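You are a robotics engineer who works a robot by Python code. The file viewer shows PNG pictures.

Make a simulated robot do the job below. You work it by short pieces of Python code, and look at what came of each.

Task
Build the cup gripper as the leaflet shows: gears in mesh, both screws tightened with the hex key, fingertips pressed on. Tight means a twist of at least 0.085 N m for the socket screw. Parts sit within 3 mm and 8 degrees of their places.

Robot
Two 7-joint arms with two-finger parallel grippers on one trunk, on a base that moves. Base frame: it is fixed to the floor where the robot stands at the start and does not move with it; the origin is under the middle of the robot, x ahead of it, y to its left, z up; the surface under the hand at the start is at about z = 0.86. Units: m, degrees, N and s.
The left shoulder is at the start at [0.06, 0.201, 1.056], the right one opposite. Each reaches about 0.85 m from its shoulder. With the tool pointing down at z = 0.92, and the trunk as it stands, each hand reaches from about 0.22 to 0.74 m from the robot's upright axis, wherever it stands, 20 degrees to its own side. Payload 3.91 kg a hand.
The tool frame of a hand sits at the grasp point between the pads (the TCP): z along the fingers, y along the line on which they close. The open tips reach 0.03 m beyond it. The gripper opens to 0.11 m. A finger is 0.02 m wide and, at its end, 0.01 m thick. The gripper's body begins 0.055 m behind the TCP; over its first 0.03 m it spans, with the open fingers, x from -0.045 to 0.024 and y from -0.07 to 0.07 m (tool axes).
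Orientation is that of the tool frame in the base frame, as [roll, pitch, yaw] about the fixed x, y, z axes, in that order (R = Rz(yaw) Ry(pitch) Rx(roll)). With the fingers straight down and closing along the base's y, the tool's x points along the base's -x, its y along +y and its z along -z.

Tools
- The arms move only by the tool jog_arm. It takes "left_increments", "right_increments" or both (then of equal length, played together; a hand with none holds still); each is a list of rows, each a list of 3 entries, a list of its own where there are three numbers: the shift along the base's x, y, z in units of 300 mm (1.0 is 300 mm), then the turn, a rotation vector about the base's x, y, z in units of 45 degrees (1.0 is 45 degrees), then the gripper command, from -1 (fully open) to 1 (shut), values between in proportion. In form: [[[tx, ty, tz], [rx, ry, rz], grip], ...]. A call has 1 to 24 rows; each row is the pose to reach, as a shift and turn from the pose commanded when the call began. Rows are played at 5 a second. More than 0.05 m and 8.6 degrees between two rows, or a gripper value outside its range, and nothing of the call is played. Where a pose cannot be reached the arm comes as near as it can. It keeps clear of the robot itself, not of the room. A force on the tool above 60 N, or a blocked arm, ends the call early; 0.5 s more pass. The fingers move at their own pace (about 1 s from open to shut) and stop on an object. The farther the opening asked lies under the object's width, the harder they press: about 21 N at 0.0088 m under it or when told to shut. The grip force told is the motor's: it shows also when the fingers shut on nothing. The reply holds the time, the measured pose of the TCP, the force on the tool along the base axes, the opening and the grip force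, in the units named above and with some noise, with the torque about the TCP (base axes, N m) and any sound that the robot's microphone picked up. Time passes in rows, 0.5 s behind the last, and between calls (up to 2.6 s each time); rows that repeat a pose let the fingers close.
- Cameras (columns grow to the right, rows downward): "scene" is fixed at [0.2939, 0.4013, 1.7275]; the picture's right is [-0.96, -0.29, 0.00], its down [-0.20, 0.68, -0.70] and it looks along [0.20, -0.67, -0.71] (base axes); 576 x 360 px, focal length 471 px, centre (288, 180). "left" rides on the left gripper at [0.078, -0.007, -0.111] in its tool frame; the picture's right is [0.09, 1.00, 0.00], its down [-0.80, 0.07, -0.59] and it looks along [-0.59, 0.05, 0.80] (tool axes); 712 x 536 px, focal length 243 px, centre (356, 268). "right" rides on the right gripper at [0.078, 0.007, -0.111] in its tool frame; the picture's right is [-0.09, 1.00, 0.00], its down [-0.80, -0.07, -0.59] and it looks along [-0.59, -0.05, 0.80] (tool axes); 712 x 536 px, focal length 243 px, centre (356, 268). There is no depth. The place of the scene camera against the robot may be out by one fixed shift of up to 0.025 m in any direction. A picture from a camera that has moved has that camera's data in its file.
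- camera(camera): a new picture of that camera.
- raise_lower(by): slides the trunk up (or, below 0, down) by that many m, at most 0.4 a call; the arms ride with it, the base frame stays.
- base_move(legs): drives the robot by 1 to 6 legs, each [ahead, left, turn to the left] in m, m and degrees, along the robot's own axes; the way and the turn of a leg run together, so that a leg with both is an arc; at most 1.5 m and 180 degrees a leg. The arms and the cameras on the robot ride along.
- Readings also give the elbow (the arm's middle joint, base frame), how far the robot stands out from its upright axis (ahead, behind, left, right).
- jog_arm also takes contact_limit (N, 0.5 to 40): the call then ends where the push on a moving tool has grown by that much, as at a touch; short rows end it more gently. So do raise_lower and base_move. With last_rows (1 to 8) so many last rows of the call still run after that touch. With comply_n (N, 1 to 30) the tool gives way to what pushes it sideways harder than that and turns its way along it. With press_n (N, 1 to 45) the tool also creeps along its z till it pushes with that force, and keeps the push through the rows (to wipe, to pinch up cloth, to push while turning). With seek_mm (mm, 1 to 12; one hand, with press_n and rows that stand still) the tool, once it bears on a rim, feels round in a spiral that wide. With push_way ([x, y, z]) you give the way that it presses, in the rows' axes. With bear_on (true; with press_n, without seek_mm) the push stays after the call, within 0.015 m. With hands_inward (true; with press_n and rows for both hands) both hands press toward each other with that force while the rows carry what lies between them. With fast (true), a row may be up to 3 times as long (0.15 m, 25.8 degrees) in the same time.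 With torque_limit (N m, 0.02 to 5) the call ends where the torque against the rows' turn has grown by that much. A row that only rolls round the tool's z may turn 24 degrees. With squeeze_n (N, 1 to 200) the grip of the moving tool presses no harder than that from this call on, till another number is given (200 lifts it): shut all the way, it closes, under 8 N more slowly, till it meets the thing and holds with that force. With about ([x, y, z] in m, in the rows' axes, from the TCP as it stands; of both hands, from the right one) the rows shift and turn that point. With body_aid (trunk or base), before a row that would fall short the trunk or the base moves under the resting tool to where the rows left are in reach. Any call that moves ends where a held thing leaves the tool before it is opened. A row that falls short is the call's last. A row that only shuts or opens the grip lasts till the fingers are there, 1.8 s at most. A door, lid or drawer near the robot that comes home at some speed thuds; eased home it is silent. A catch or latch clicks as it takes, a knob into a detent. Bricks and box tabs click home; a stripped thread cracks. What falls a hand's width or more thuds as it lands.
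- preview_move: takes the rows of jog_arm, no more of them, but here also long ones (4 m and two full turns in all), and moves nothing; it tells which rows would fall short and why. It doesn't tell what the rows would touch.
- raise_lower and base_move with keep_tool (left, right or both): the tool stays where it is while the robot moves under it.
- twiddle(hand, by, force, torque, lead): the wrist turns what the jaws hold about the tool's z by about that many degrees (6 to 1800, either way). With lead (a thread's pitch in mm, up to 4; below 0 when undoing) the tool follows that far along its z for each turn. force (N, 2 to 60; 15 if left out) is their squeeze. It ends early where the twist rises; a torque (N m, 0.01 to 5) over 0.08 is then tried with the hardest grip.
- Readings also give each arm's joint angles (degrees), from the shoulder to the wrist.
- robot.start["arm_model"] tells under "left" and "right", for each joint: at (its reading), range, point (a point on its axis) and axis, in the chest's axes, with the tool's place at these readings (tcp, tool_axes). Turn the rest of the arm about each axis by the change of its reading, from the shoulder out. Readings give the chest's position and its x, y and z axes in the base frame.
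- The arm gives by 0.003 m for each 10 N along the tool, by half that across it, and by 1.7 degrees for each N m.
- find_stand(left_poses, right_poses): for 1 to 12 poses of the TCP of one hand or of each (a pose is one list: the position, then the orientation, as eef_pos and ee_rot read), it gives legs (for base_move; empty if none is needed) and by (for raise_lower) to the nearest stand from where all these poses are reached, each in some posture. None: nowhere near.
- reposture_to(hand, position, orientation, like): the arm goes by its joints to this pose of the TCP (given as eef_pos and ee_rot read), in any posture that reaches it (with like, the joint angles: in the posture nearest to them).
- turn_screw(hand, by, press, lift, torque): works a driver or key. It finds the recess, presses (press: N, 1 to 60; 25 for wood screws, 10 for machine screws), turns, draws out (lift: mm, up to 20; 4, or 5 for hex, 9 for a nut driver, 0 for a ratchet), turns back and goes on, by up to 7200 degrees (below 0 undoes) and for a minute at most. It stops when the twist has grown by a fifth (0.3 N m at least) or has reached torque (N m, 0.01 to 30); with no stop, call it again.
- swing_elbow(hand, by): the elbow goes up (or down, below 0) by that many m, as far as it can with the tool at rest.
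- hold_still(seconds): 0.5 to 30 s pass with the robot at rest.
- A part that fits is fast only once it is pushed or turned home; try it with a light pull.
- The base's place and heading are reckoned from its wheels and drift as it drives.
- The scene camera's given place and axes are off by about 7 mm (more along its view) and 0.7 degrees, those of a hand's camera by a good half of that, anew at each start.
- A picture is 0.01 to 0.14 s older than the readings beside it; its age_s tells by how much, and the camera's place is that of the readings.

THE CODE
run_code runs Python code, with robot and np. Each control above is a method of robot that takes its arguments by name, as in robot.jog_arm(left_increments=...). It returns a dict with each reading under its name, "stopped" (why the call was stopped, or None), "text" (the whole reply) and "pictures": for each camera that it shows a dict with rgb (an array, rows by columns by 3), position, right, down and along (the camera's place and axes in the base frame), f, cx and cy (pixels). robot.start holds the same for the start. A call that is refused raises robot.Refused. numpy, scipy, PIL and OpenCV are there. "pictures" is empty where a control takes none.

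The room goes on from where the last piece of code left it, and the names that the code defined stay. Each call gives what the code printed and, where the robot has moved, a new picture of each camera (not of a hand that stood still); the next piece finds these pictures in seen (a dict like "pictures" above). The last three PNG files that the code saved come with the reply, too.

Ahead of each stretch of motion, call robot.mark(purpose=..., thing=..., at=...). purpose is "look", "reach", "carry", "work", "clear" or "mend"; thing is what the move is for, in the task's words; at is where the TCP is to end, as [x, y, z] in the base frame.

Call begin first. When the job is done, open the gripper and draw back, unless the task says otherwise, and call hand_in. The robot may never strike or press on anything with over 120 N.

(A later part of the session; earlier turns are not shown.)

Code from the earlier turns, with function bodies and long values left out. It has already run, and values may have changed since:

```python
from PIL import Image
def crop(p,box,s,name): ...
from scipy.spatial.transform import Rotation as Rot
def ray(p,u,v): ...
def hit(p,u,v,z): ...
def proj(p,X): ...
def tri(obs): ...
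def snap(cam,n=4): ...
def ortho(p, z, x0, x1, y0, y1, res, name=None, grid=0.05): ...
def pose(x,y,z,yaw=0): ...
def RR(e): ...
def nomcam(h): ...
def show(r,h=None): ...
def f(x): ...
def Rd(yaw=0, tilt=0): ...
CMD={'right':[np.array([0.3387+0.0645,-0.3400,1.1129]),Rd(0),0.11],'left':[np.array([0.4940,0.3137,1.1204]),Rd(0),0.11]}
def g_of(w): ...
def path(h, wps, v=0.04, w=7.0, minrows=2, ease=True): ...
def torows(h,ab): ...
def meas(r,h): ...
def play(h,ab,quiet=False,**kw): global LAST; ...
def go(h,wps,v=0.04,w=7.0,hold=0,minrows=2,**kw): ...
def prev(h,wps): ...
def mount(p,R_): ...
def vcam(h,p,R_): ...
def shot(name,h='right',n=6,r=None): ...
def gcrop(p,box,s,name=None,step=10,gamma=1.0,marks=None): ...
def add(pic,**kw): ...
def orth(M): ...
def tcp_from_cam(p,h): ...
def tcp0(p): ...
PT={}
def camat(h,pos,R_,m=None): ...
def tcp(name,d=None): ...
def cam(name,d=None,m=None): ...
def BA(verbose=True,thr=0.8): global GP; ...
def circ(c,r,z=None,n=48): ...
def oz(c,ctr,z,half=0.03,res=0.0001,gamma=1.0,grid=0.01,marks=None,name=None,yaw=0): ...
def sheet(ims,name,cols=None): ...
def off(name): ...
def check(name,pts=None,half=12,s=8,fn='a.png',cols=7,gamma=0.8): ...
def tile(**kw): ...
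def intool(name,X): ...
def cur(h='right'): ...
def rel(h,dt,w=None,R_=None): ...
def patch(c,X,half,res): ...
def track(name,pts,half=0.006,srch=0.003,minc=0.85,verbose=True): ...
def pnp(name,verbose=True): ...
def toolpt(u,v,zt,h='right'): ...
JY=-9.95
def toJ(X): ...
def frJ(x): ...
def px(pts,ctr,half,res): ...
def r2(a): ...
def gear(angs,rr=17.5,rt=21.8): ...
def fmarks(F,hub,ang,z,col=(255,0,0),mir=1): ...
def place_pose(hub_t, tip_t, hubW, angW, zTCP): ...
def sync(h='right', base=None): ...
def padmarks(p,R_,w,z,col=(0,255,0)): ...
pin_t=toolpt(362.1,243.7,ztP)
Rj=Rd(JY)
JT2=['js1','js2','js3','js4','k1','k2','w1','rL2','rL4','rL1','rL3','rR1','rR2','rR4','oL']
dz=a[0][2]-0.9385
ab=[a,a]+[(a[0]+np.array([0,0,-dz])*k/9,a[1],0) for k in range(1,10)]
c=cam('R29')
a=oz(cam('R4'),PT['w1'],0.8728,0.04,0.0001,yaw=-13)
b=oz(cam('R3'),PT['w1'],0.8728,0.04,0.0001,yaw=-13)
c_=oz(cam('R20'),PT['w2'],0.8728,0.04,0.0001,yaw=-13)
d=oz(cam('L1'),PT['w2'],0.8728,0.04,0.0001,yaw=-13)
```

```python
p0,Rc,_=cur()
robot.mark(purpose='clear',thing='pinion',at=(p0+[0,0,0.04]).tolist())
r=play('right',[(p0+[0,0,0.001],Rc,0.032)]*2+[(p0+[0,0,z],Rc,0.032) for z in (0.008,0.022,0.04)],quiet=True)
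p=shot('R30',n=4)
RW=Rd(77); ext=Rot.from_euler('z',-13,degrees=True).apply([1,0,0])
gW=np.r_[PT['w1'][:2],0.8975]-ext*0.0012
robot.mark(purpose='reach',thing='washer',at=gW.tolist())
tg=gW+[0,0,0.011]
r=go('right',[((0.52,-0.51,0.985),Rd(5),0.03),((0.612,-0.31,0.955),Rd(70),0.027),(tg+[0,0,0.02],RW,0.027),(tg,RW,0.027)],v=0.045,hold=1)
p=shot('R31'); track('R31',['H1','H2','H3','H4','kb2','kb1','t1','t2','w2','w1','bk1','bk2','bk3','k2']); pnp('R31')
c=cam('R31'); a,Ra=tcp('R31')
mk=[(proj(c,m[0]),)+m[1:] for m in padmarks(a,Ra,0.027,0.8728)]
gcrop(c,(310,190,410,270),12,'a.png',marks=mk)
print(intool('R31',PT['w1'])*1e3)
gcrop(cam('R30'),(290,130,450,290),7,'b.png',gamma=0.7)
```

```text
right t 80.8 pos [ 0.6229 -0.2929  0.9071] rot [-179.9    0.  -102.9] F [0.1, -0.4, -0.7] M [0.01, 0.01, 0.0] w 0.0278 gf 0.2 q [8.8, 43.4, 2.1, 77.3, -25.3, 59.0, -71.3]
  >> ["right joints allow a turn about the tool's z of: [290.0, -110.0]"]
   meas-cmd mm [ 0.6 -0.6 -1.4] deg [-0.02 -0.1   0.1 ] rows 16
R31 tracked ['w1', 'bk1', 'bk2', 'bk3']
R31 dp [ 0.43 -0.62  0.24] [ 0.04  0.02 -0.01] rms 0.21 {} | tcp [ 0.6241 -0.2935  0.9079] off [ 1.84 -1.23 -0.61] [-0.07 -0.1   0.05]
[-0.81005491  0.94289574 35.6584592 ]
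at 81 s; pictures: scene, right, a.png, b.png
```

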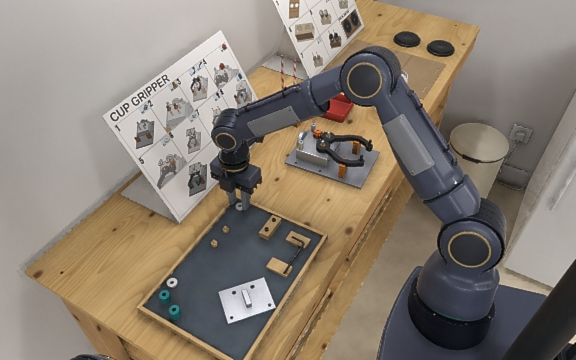

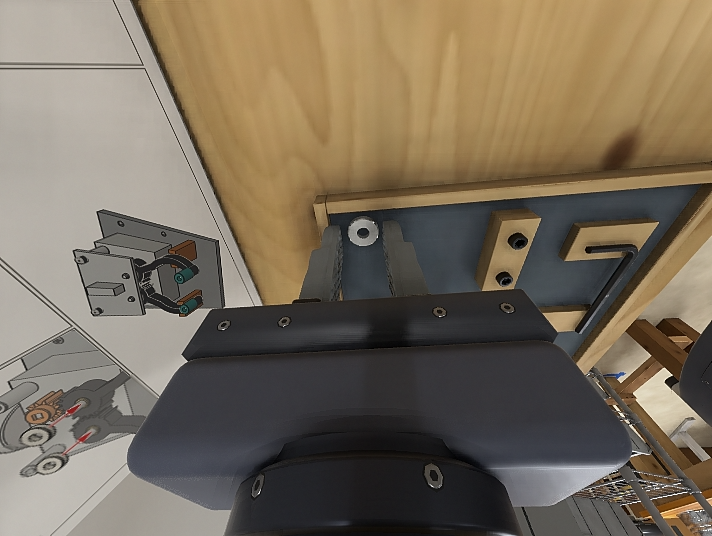

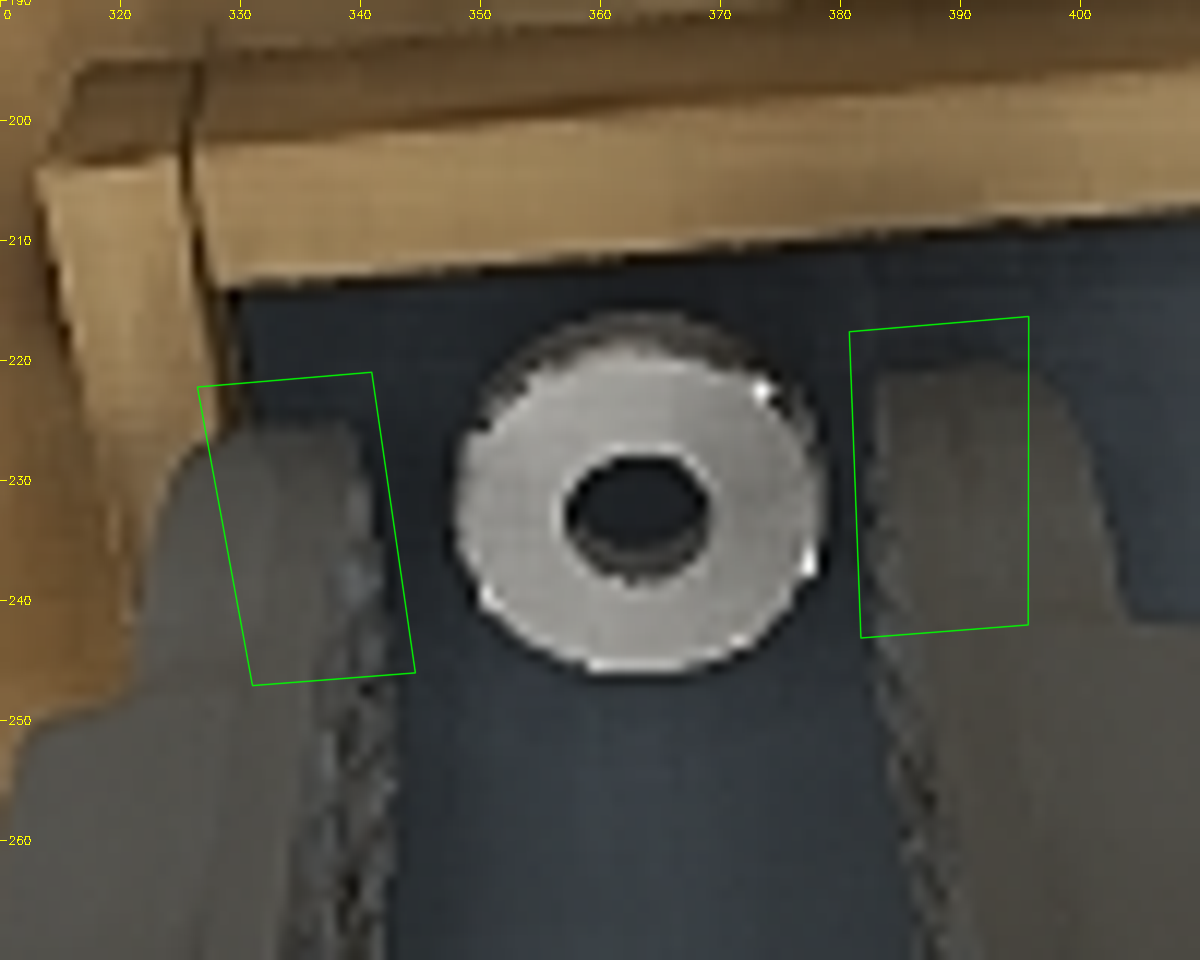

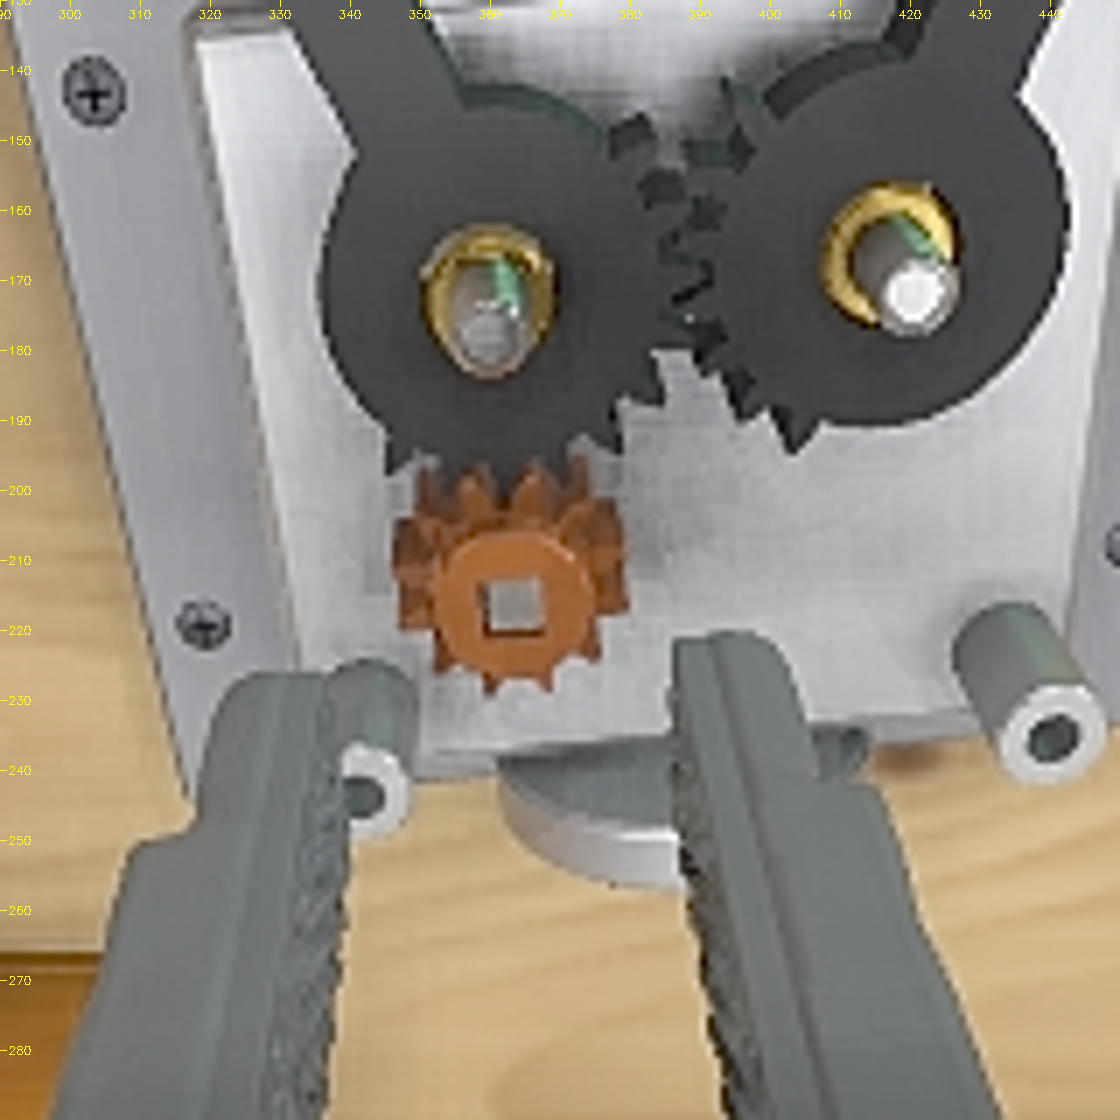

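```python
print(toolpt(363.1,233.2,35.7))
m=rel('right',(-0.9,2.6,1.5)); t=rel('right',(-0.9,2.6,10.7))
ab=[m,m]+[(t[0]+[0,0,z],t[1],t[2]) for z in (0.006,0.003,0.001,0,0)]
r=play('right',ab,contact_limit=4)
if not r['stopped']:
    r=play('right',[(t[0],t[1],0)])
p=shot('R32'); track('R32',['bk1','bk2','bk3']); pnp('R32')
c=cam('R32'); gcrop(c,(310,190,410,270),12,'a.png'); print((tcp('R32')[0][2]-PT['w1'][2])*1000)
```

```text
[-1.04137204  0.79359737 35.7       ]
right t 82.4 pos [ 0.6212 -0.29    0.8986] rot [-179.9    0.  -103. ] F [-0.1, 0.4, 1.6] M [0.03, 0.08, -0.04] w 0.0278 gf 0.3 q [8.8, 43.9, 1.9, 78.5, -25.5, 57.4, -70.6]
  >> ["right joints allow a turn about the tool's z of: [290.0, -120.0]"]
   meas-cmd mm [1.2 0.8 0.8] deg [-0.02 -0.1   0.  ] rows 7
right t 83.2 pos [ 0.6212 -0.2903  0.8986] rot [-1.80e+02  1.00e-01 -1.03e+02] F [0.4, 0.2, 2.6] M [0.03, -0.01, -0.02] w 0.0206 gf 21.5 q [8.9, 43.9, 1.9, 78.4, -25.4, 57.5, -70.7]
  >> ["right joints allow a turn about the tool's z of: [290.0, -120.0]"]
   meas-cmd mm [1.2 0.5 0.8] deg [ 0.1  -0.02  0.  ] rows 1
R32 tracked ['bk2']
R32 dp [ 0.01 -0.52 -0.35] [-0.01 -0.01  0.02] rms 0.08 {} | tcp [ 0.6208 -0.291   0.8988] off [ 0.79 -0.23  0.98] [ 0.02 -0.03 -0.06]
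26.5470081021032
at 83 s; pictures: scene, right, a.png
```

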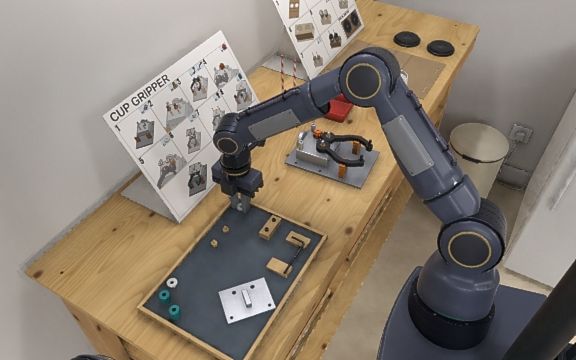

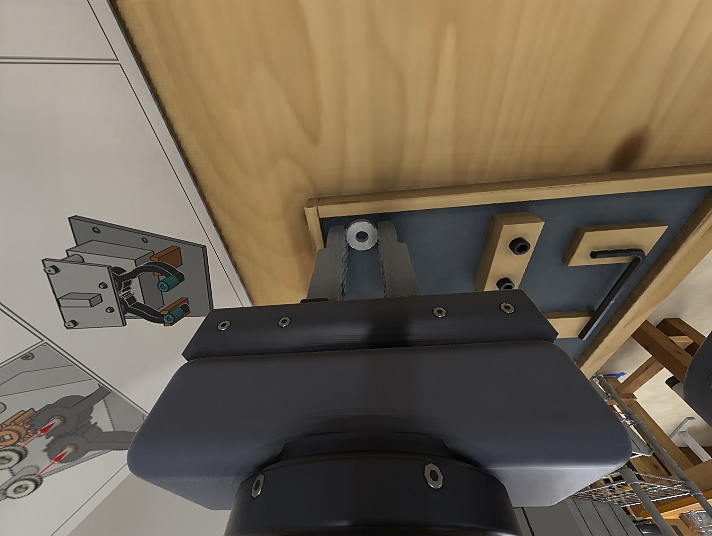

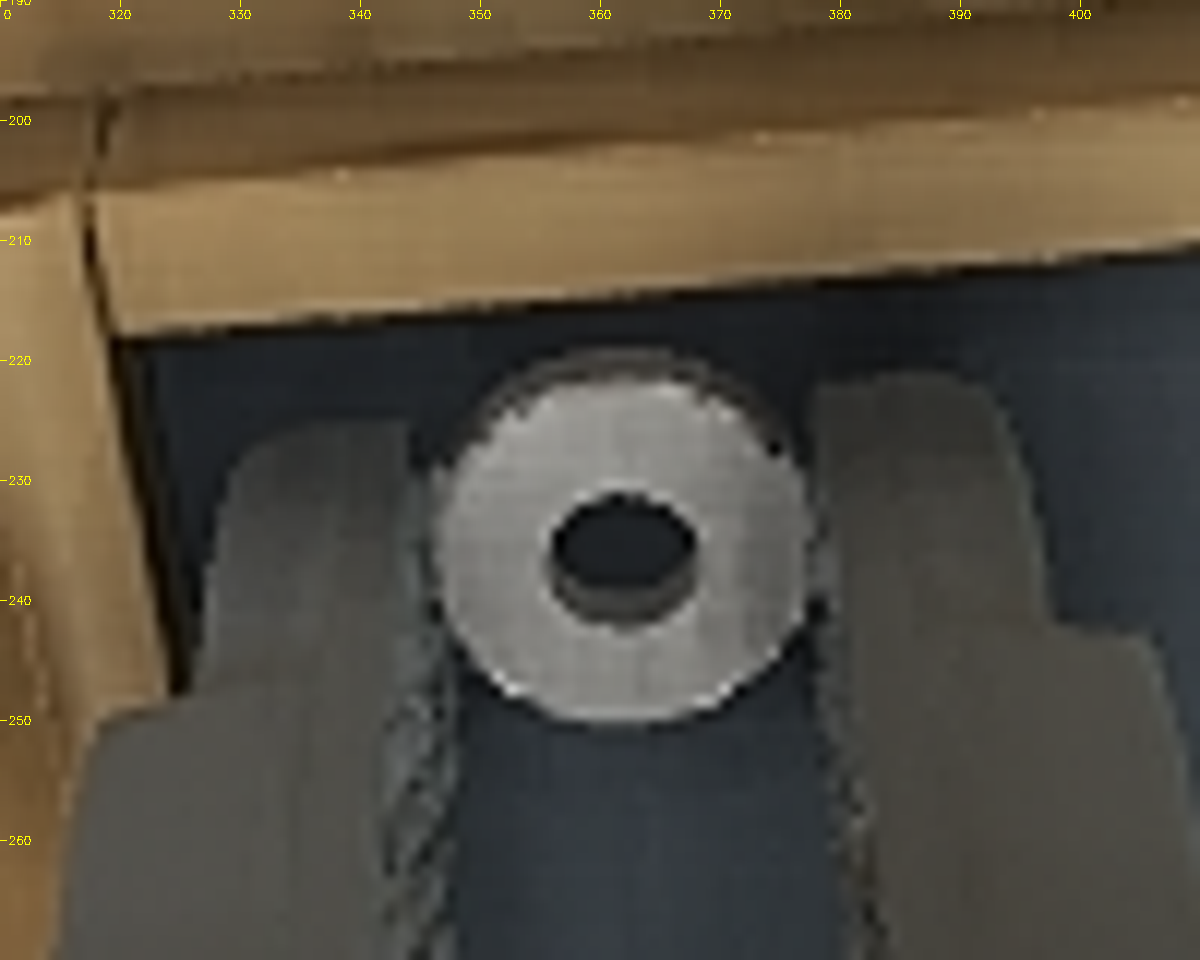

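```python
wt=toolpt(362.0,236.4,26.4); print(wt)
tg=PT['pR']-Rj.apply(wt/1000); tg[2]=0.9635; tg=tg-np.array([0.0009,0.0003,0.0])
robot.mark(purpose='carry',thing='washer',at=[tg[0],tg[1],0.948])
p0,Rc,_=cur()
r=go('right',[(p0+[0,0,0.035],Rc,0),((0.60,-0.33,0.965),Rd(66),0),(tg+[0.012,0.025,0.02],Rd(JY+4),0),(tg+[0,0,0.008],Rj,0),(tg,Rj,0)],v=0.045,hold=1)
p=shot('R33')
track('R33',JT2+['pL'],half=0.005); pnp('R33')
print(intool('R33',PT['pR'])*1e3)
c=cam('R33'); gcrop(c,(320,190,440,280),10,'a.png',gamma=0.8,marks=[(proj(c,circ(PT['pR'],0.003)),(255,0,0),'c')])
```

```text
[ 1.7086476   0.10730471 26.4       ]
right t 87.1 pos [ 0.4675 -0.554   0.9628] rot [-180.     0.   169.9] F [-0.8, 0.2, 0.2] M [0.01, 0.0, -0.01] w 0.0206 gf 20.8 q [28.7, 26.6, -17.5, 78.5, -7.6, 62.2, -30.6]
  >> ["right joints allow a turn about the tool's z of: [240.0, -150.0]"]
   meas-cmd mm [ 0.4  0.4 -0.7] deg [-0.    0.   -0.15] rows 17
R33 tracked ['js1', 'js2', 'js3', 'k1', 'k2', 'rL2', 'rL4', 'rL1', 'rL3', 'rR1', 'rR2', 'oL']
R33 dp [0.35 0.43 0.18] [-0.02  0.07  0.14] rms 0.17 {} | tcp [ 0.468  -0.5537  0.9636] off [0.87 0.72 0.14] [-0.    0.1  -0.06]
[ 1.5490028  -0.29145838 33.53791888]
at 87 s; pictures: scene, right, a.png
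```

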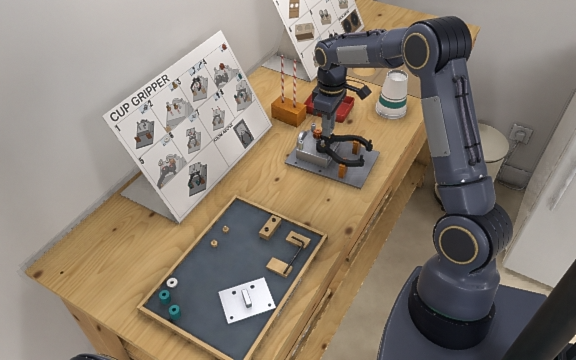

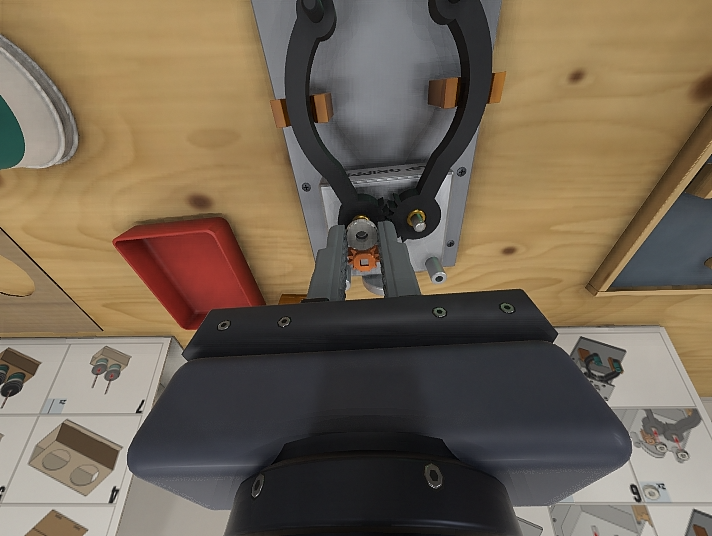

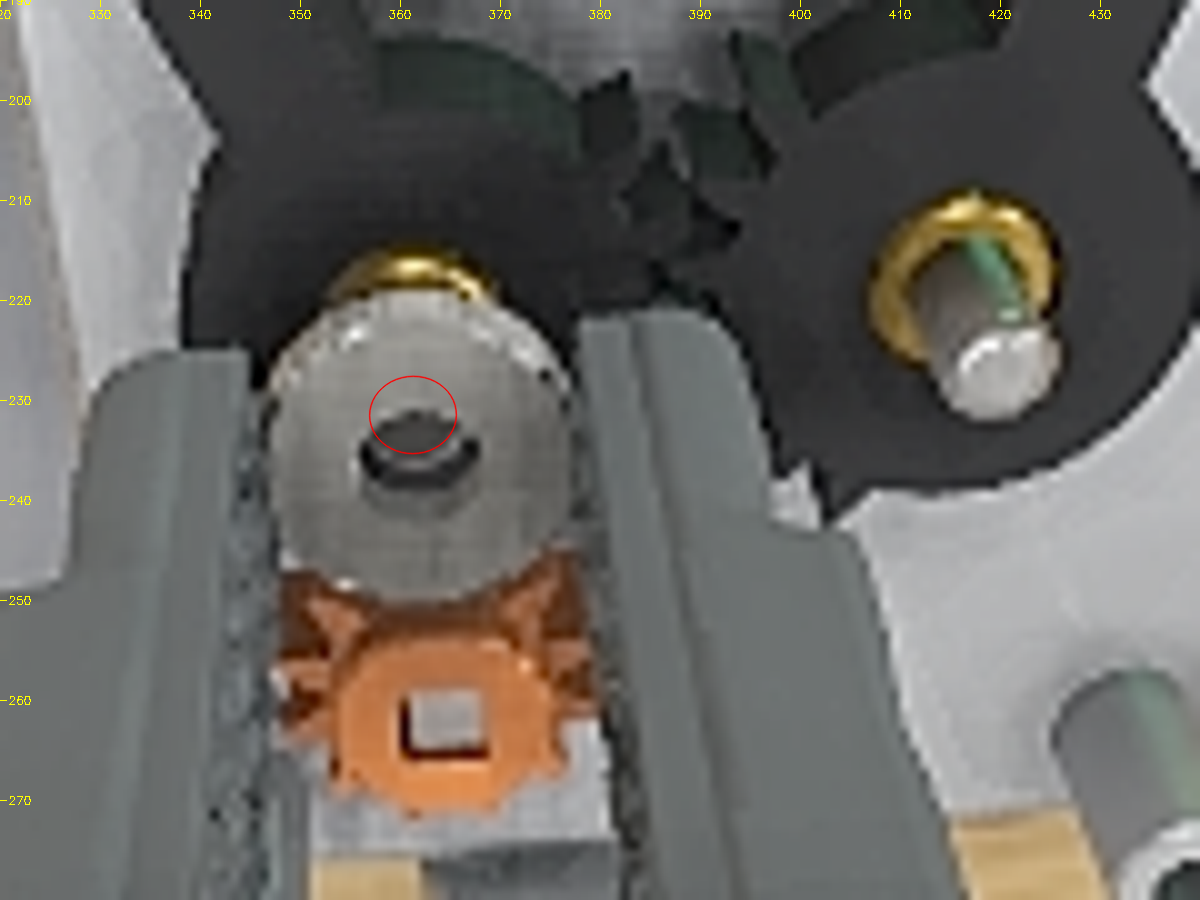

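```python
a=rel('right',(-0.15,-0.35,1.0)); dz=a[0][2]-0.9470
ab=[a]+[(a[0]+np.array([0,0,-dz])*k/6,a[1],0) for k in range(1,7)]
r=play('right',ab,contact_limit=4)
p=shot('R34'); track('R34',JT2+['pL'],half=0.005); pnp('R34')
print(intool('R34',PT['pR'])*1e3,'top z',tcp('R34')[0][2]-0.0264)
c=cam('R34'); gcrop(c,(320,190,440,280),10,'a.png',gamma=0.8)
```

```text
right t 89.3 pos [ 0.4673 -0.553   0.9494] rot [-180.     0.   169.8] F [0.4, 0.2, -0.6] M [-0.01, 0.0, 0.05] w 0.0206 gf 21.1 q [29.2, 27.6, -17.4, 79.4, -7.3, 60.3, -30.8]
STOPPED: stopped in row 7 (right hand): the force on the tool changed by as much as was asked; the commanded pose now lies on the row's line, as far along as the tool got
  >> ["right joints allow a turn about the tool's z of: [240.0, -160.0]", "stopped in row 7 (right hand): the force on the tool changed by as much as was asked; the commanded pose now lies on the row's line, as far along as the tool got"]
   meas-cmd mm [0.1 1.8 2.4] deg [-0.    0.   -0.25] rows 7
R34 tracked ['js1', 'js2', 'js3', 'k1', 'k2', 'rL2', 'rL4', 'rL1', 'rL3', 'rR2']
R34 dp [ 0.24 -0.4   0.6 ] [-0.02  0.09  0.07] rms 0.33 {'rR2': [-0.9, 0.3]} | tcp [ 0.4674 -0.5539  0.9507] off [0.25 0.91 3.67] [-0.01  0.15 -0.17]
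[ 1.06721511e+00 -2.03356144e-02  2.05723319e+01] top z 0.9242708930115695
at 89 s; pictures: scene, right, a.png
```

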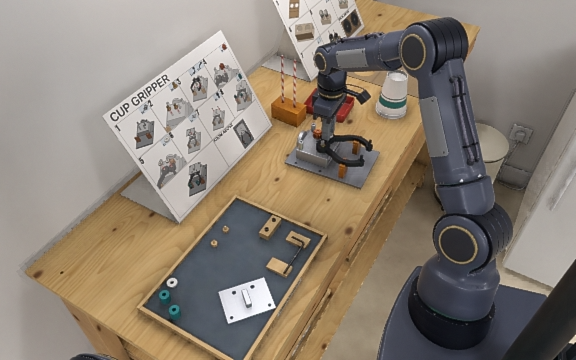

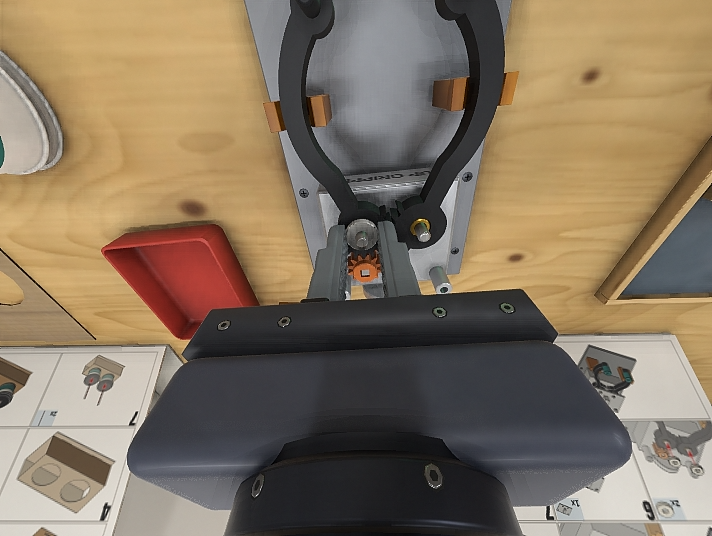

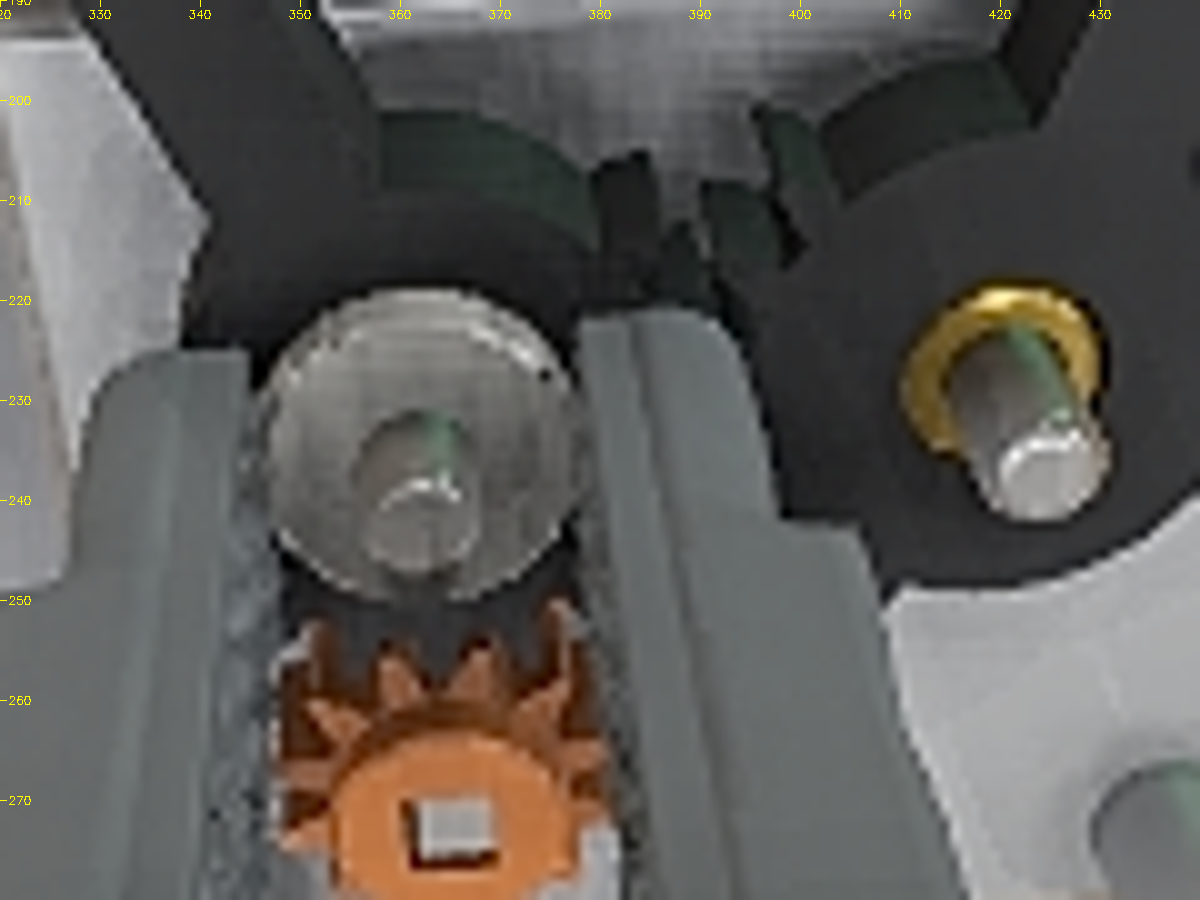

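```python
CMD['right'][0][2]=0.9495
p0,Rc,_=cur()
robot.mark(purpose='clear',thing='washer',at=(p0+[0,0,0.035]).tolist())
r=play('right',[(p0,Rc,0.028)]*2+[(p0+[0,0,z],Rc,0.028) for z in (0.006,0.018,0.034)],quiet=True)
p=shot('R35',n=4)
RW=Rd(-30)
gW=np.r_[PT['w2'][:2],0.8988]
robot.mark(purpose='reach',thing='washer',at=gW.tolist())
tg=gW+[0,-0.001,0.026]
r=go('right',[((0.50,-0.49,0.99),Rd(-12),0.028),((0.672,-0.085,0.955),Rd(-28),0.028),(tg+[0,0,0.01],RW,0.028),(tg,RW,0.028)],v=0.045,hold=1)
p=shot('R36'); track('R36',['H1','H2','H3','H4','kb2','kb1','t1','t2','w2','bk1','bk2','bk3','trNL']); pnp('R36')
c=cam('R36'); a,Ra=tcp('R36')
mk=[(proj(c,m[0]),)+m[1:] for m in padmarks(a,Ra,0.028,0.8728)]
i1=gcrop(c,(310,170,450,270),8,marks=mk)
print(intool('R36',PT['w2'])*1e3,intool('R36',PT['t2'])*1e3)
i2=gcrop(cam('R35'),(320,180,440,270),6,gamma=0.7); sheet([i1,i2],'a.png')
```

```text
right t 95.3 pos [ 0.6872 -0.052   0.9243] rot [1.799e+02 1.000e-01 1.500e+02] F [0.1, 0.1, 0.7] M [0.01, 0.01, -0.01] w 0.0276 gf 0.1 q [-22.0, 63.5, -13.0, 52.4, -8.2, 70.1, 48.7]
  >> ["right joints allow a turn about the tool's z of: [140.0, -240.0]"]
   meas-cmd mm [ 1.2  0.6 -0.5] deg [ 0.04 -0.14  0.  ] rows 16
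R36 tracked ['H2', 'kb2', 't1', 't2', 'w2', 'bk1']
R36 dp [0.33 0.89 0.77] [-0.02  0.02  0.02] rms 0.76 {'t1': [0.8, -0.3], 't2': [-1.6, 0.1], 'w2': [1.8, -0.1]} | tcp [ 0.6865 -0.051   0.9255] off [0.57 1.55 0.68] [-0.01 -0.09  0.03]
[ 0.30123739 -0.79055565 53.4190374 ] [24.30380671 30.8377302  36.46659982]
at 95 s; pictures: scene, right
```

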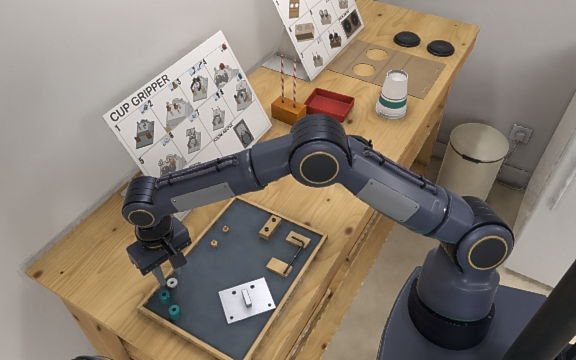

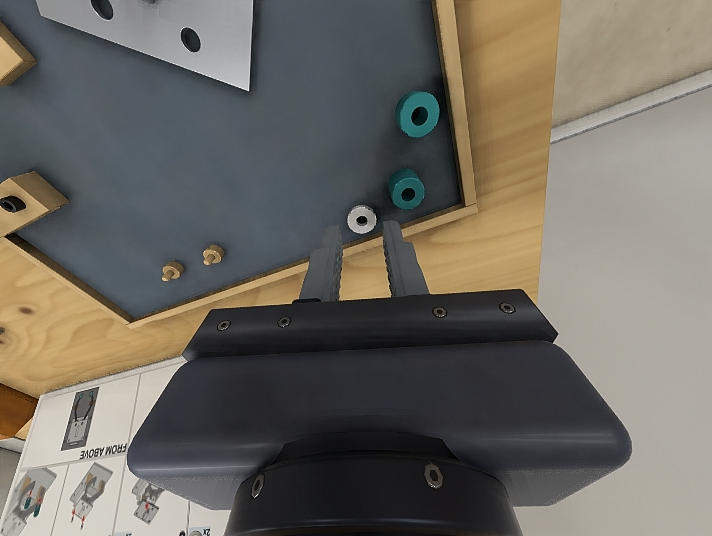

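```python
sheet([i1,i2],'d.png')
gcrop(c,(380,80,460,220),8,'e.png')
```

```text
at 95 s; pictures: e.png
```

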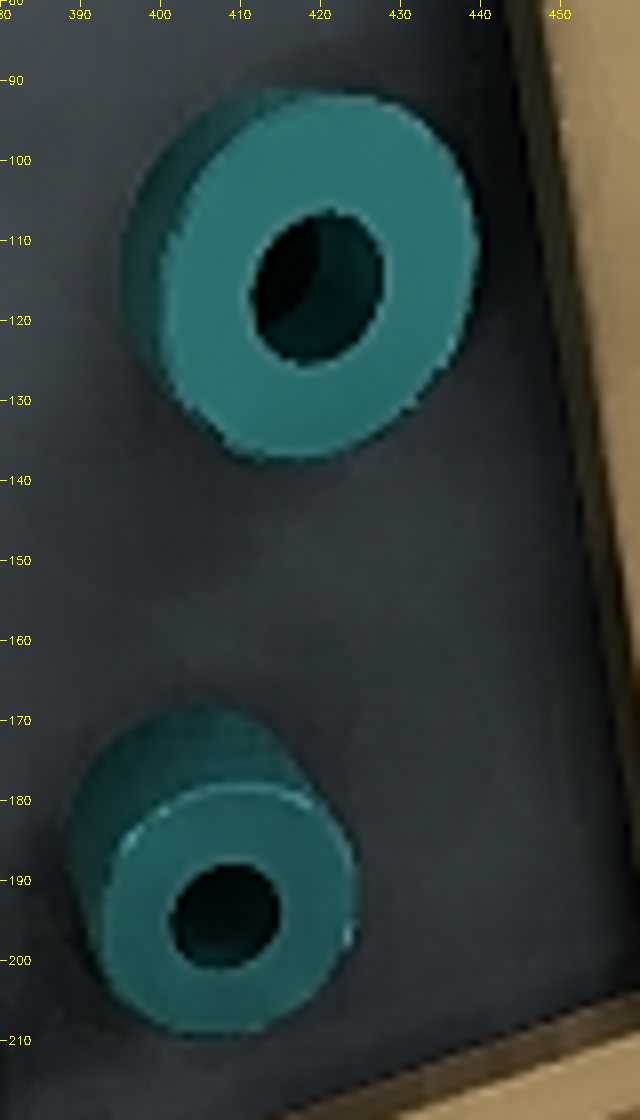

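```python
Image.fromarray(i1).save('a.png'); Image.fromarray(i2).save('b.png')
add('R36',t1=(419.6,115.9),t2=(408.2,194.4))
```

```text
at 95 s; pictures: a.png, b.png
```

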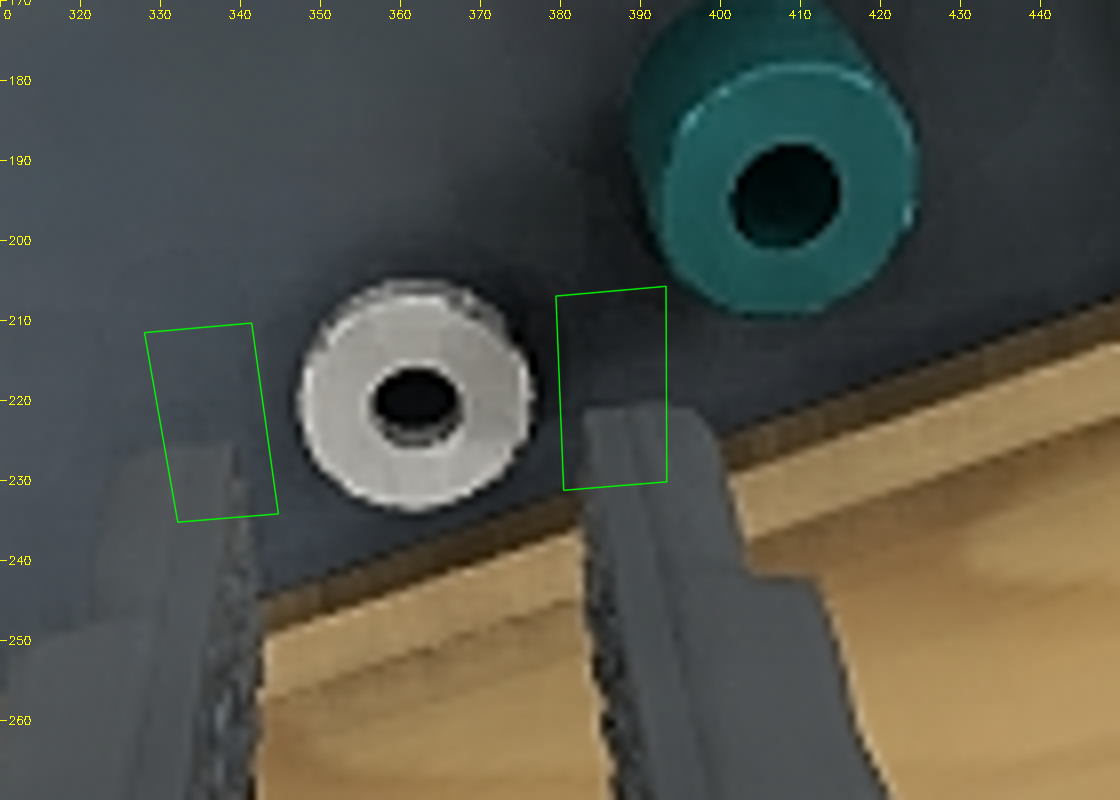

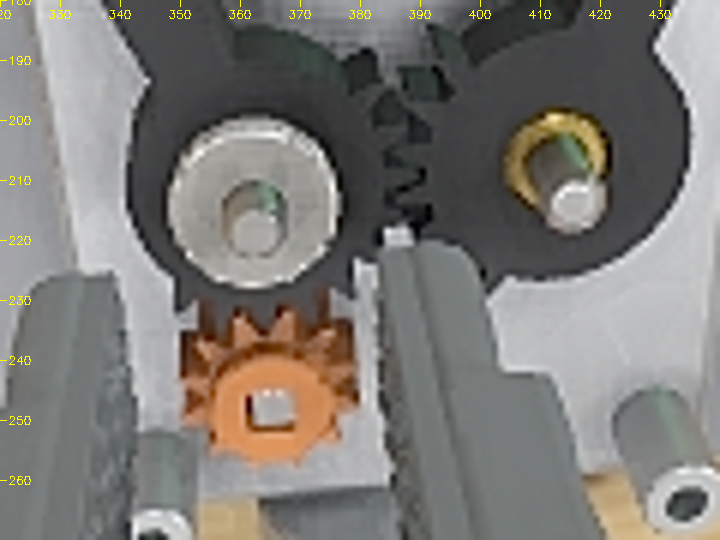

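```python
add('R36',w2=(362.0,220.8)); pnp('R36')
q=toolpt(362.0,220.8,53.3); print(q)
m=rel('right',(q[0]-0.3,q[1],8)); t=rel('right',(q[0]-0.3,q[1],26.4))
ab=[m]+[(t[0]+[0,0,z],t[1],t[2]) for z in (0.009,0.004,0.0015,0,0)]
r=play('right',ab,contact_limit=4)
if not r['stopped']:
    r=play('right',[(t[0],t[1],0)])
p=shot('R37'); track('R37',['H1','H2','kb2','t1','t2','bk1']); pnp('R37')
c=cam('R37'); gcrop(c,(310,190,410,270),12,'a.png'); print((tcp('R37')[0][2]-PT['w2'][2])*1000)
```

```text
R36 dp [-0.21  0.41 -0.01] [-0.1  -0.03  0.06] rms 0.35 {} | tcp [ 0.686  -0.0515  0.9247] off [ 0.02  1.06 -0.1 ] [-0.1  -0.14  0.06]
[1.78168271e-02 3.50453305e-01 5.33000000e+01]
right t 96.9 pos [ 0.6884 -0.053   0.8993] rot [1.8e+02 1.0e-01 1.5e+02] F [0.8, 0.3, 1.4] M [-0.02, 0.06, 0.02] w 0.0276 gf 0.1 q [-21.1, 65.5, -13.0, 53.3, -8.2, 67.1, 48.6]
  >> ["right joints allow a turn about the tool's z of: [140.0, -240.0]"]
   meas-cmd mm [ 2.  -0.6  0.9] deg [-0.05 -0.09  0.  ] rows 6
right t 97.7 pos [ 0.6885 -0.0526  0.8994] rot [-1.798e+02  1.000e-01  1.501e+02] F [-0.4, -0.9, -0.7] M [-0.01, 0.04, 0.01] w 0.0205 gf 21.2 q [-21.2, 65.6, -13.0, 53.1, -8.2, 67.3, 48.6]
  >> ["right joints allow a turn about the tool's z of: [140.0, -240.0]"]
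   meas-cmd mm [ 2.1 -0.2  1. ] deg [-0.22  0.01  0.1 ] rows 1
R37 tracked ['H2', 't1', 't2']
R37 dp [-1.94  0.52 -0.64] [ 0.   -0.05  0.05] rms 0.25 {} | tcp [ 0.6867 -0.0516  0.8989] off [0.28 0.78 0.45] [-0.2  -0.07  0.15]
26.78845967556409
at 98 s; pictures: scene, right, a.png
```

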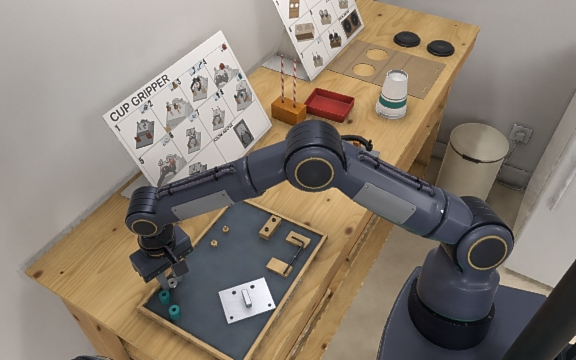

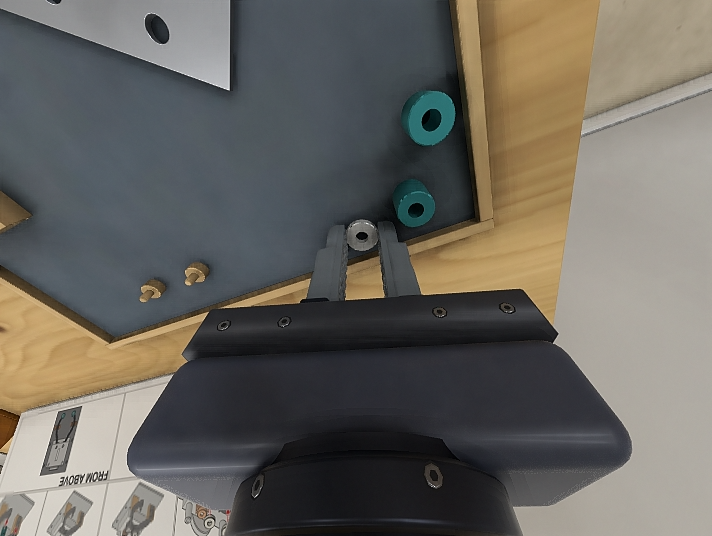

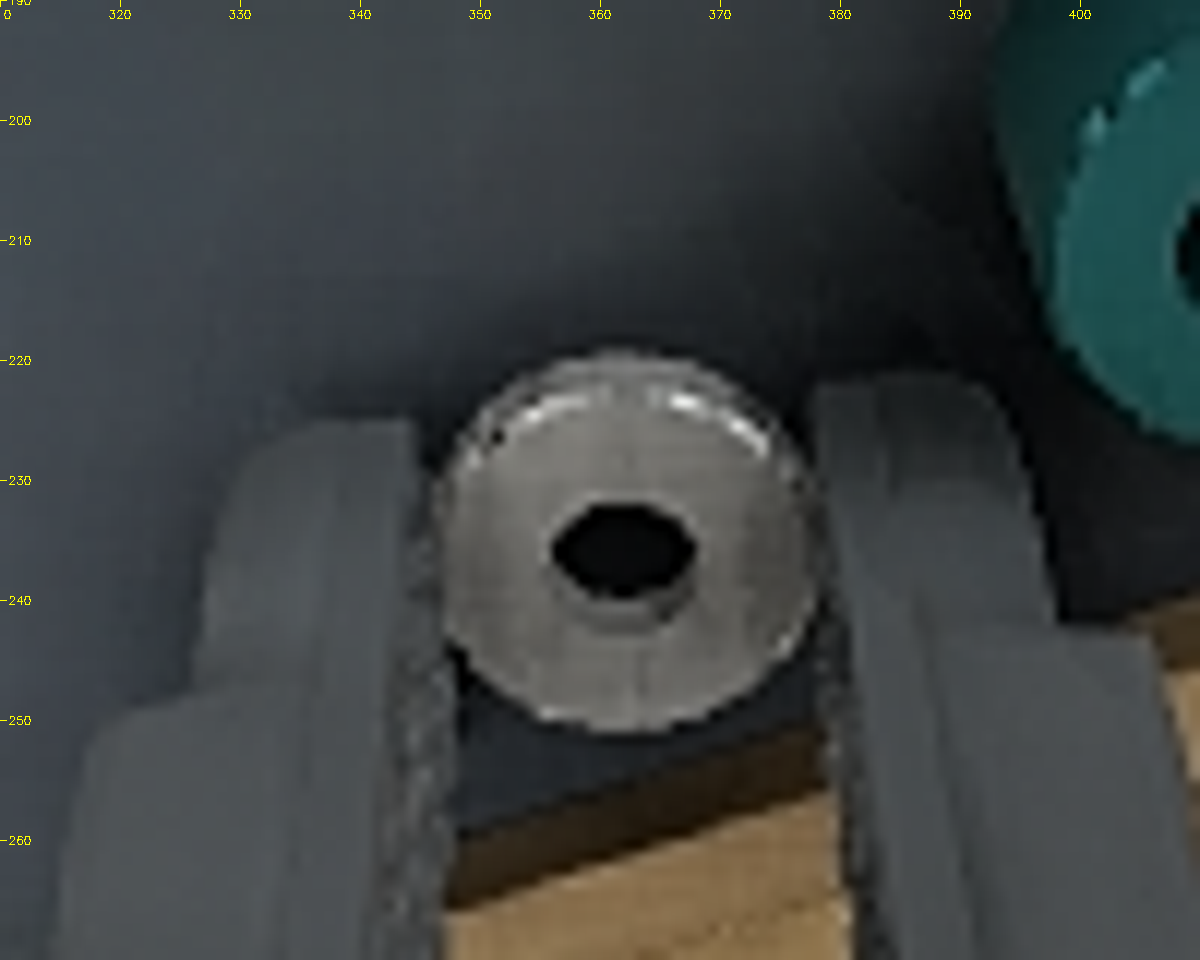

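```python
wt=toolpt(362.1,237.2,26.5); print(wt)
tg=PT['pL']-Rj.apply(wt/1000); tg[2]=0.9635; tg=tg-np.array([0.0009,0.0006,0.0])
robot.mark(purpose='carry',thing='washer',at=[tg[0],tg[1],0.949])
p0,Rc,_=cur()
r=go('right',[(p0+[0,0,0.04],Rc,0),((0.66,-0.11,0.965),Rd(-27),0),(tg+[0.012,0.025,0.02],Rd(JY-1),0),(tg+[0,0,0.008],Rj,0),(tg,Rj,0)],v=0.045,hold=1)
p=shot('R38')
JT3=['js1','js2','js3','js4','k1','k2','rL2','rL4','rL1','rL3','rR1','rR2','oL','oR']
track('R38',JT3,half=0.005); pnp('R38')
print(intool('R38',PT['pL'])*1e3)
c=cam('R38'); gcrop(c,(280,190,420,290),9,'a.png',gamma=0.8,marks=[(proj(c,circ(PT['pL'],0.003)),(255,0,0),'c'),(proj(c,circ(PT['pR'],0.003)),(255,0,0),'c')])
```

```text
[ 1.03810836  0.12151884 26.5       ]
right t 101.8 pos [ 0.4728 -0.5142  0.9629] rot [-1.799e+02 -1.000e-01  1.701e+02] F [0.0, -0.3, -0.8] M [0.02, 0.02, -0.04] w 0.0205 gf 21.1 q [23.6, 24.1, -17.6, 84.7, -9.7, 59.7, -25.0]
  >> ["right joints allow a turn about the tool's z of: [240.0, -160.0]"]
   meas-cmd mm [-0.5  0.9 -0.6] deg [-0.08  0.12  0.05] rows 16
R38 tracked ['js1', 'js2', 'js4', 'k1', 'k2', 'rR1', 'oR']
R38 dp [ 0.33 -0.29  0.06] [ 0.01 -0.03 -0.  ] rms 0.09 {} | tcp [ 0.4735 -0.5139  0.9634] off [ 0.29  1.26 -0.08] [-0.07  0.07 -0.04]
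[ 0.28656467 -0.38112442 33.20720741]
at 102 s; pictures: scene, right, a.png
```

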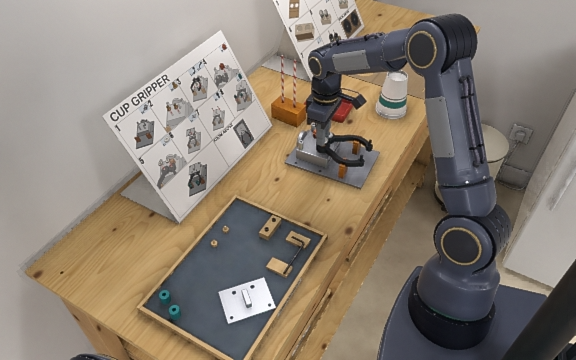

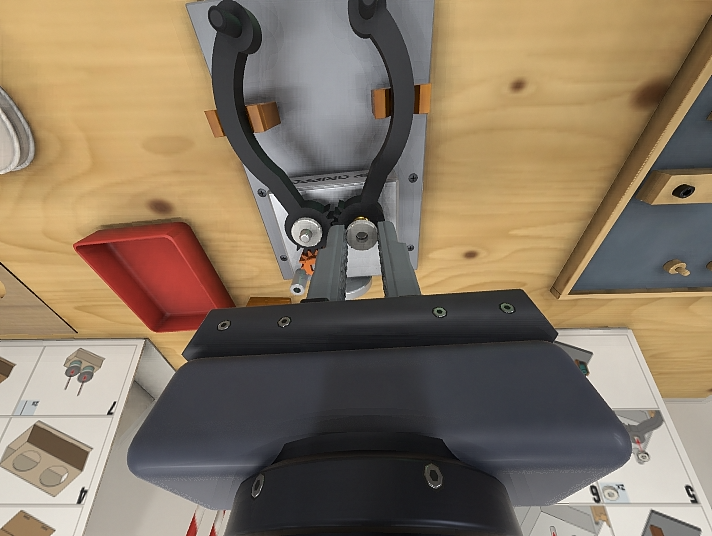

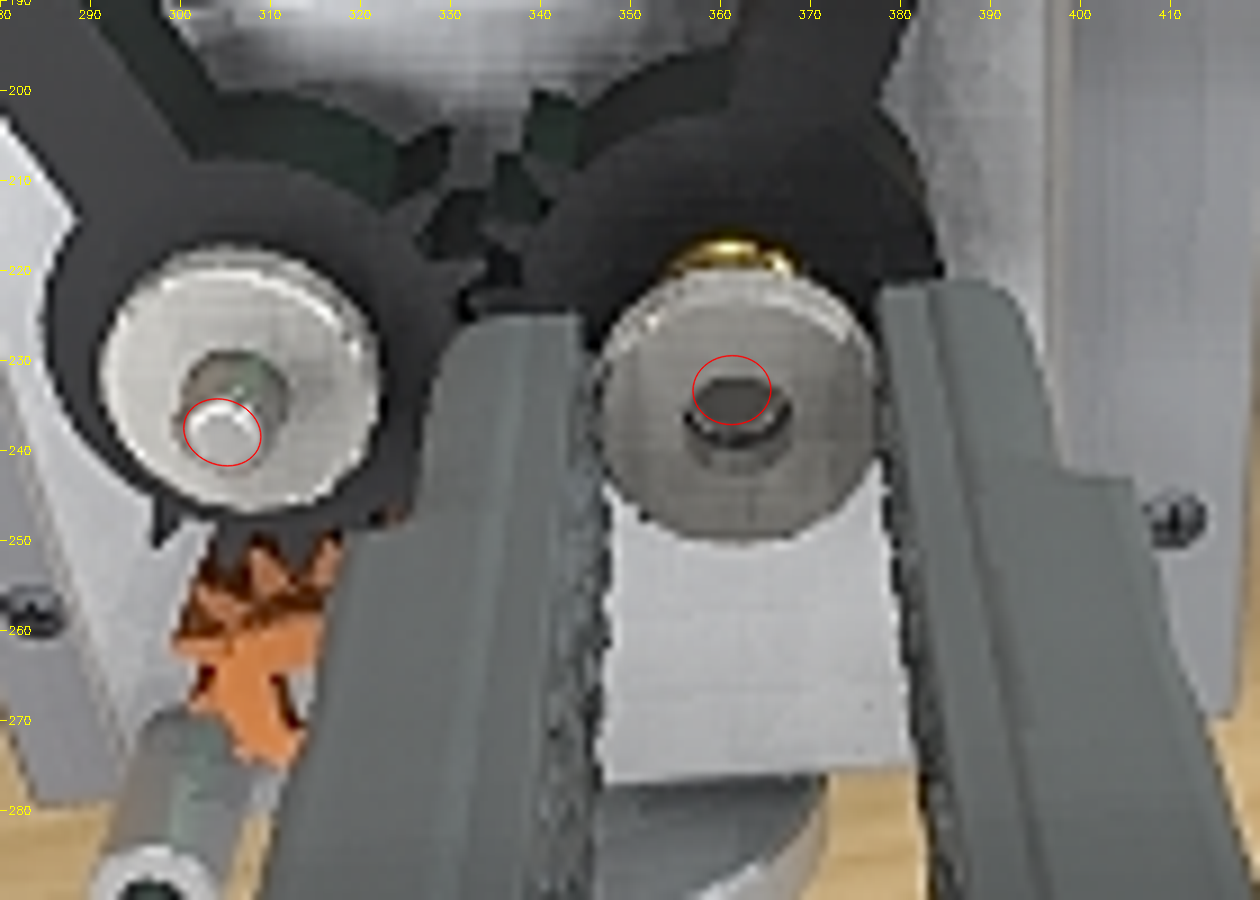

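```python
a=rel('right',(-0.7,-0.45,0.7)); dz=a[0][2]-0.9485
ab=[a,a]+[(a[0]+np.array([0,0,-dz])*k/6,a[1],0) for k in range(1,7)]
r=play('right',ab,contact_limit=4)
p=shot('R39'); track('R39',JT3,half=0.005); pnp('R39')
print(intool('R39',PT['pL'])*1e3,'top z',tcp('R39')[0][2]-0.0265)
c=cam('R39'); gcrop(c,(280,190,420,290),9,'a.png',gamma=0.8)
# rib corners
rib=[tri([(cam('R25'),*a_),(cam('R20'),*b_)]) for a_,b_ in []]
Hm=(PT['H1']+PT['H2'])/2; Sm=(PT['H3']+PT['H4'])/2; CY=np.degrees(np.arctan2(*(Sm-Hm)[1::-1])); print(CY,np.linalg.norm(Sm-Hm),np.degrees(np.arctan2(*(PT['H4']-PT['H3'])[1::-1]))+90)
h0=(PT['h1']+PT['h2'])/2; s0=(PT['h3']+PT['h4'])/2; cy0=np.degrees(np.arctan2(*(s0-h0)[1::-1])); print(cy0,np.linalg.norm(s0-h0))
sheet([oz(cam('R4'),h0+(s0-h0)/2,0.885,0.055,0.0002,yaw=cy0),oz(cam('R19'),h0+(s0-h0)/2,0.885,0.055,0.0002,yaw=cy0),oz(cam('R25'),(Hm+Sm)/2,0.885,0.055,0.0002,yaw=CY),oz(cam('R25'),(Hm+Sm)/2,0.8711,0.055,0.0002,yaw=CY),oz(cam('R4'),h0+(s0-h0)/2,0.8711,0.055,0.0002,yaw=cy0)],'b.png',3)
```

```text
right t 103.4 pos [ 0.4736 -0.5137  0.96  ] rot [-1.800e+02 -1.000e-01  1.701e+02] F [-0.7, 2.1, -0.3] M [0.08, -0.01, 0.0] w 0.0205 gf 21.3 q [23.9, 24.6, -17.5, 84.5, -9.5, 59.5, -25.2]
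STOPPED: stopped in row 6 (right hand): the force on the tool changed by as much as was asked; the commanded pose now lies on the row's line, as far along as the tool got
  >> ["right joints allow a turn about the tool's z of: [240.0, -160.0]", "stopped in row 6 (right hand): the force on the tool changed by as much as was asked; the commanded pose now lies on the row's line, as far along as the tool got"]
   meas-cmd mm [-0.3  2.  11.5] deg [0.02 0.1  0.05] rows 8
R39 tracked ['js1', 'js2', 'js4', 'k1', 'k2', 'rR1', 'oR']
R39 dp [ 0.52 -0.08 -0.17] [-0.01 -0.03  0.  ] rms 0.06 {} | tcp [ 0.4742 -0.5148  0.9606] off [ 0.28  0.92 12.14] [ 0.04  0.08 -0.01]
[ 1.03149071  0.34878909 30.42641828] top z 0.9341414301567318
126.71448846337556 0.05286126586086166 126.78149500879465
126.08035692931422 0.05309915119372798
at 103 s; pictures: scene, a.png, b.png
```

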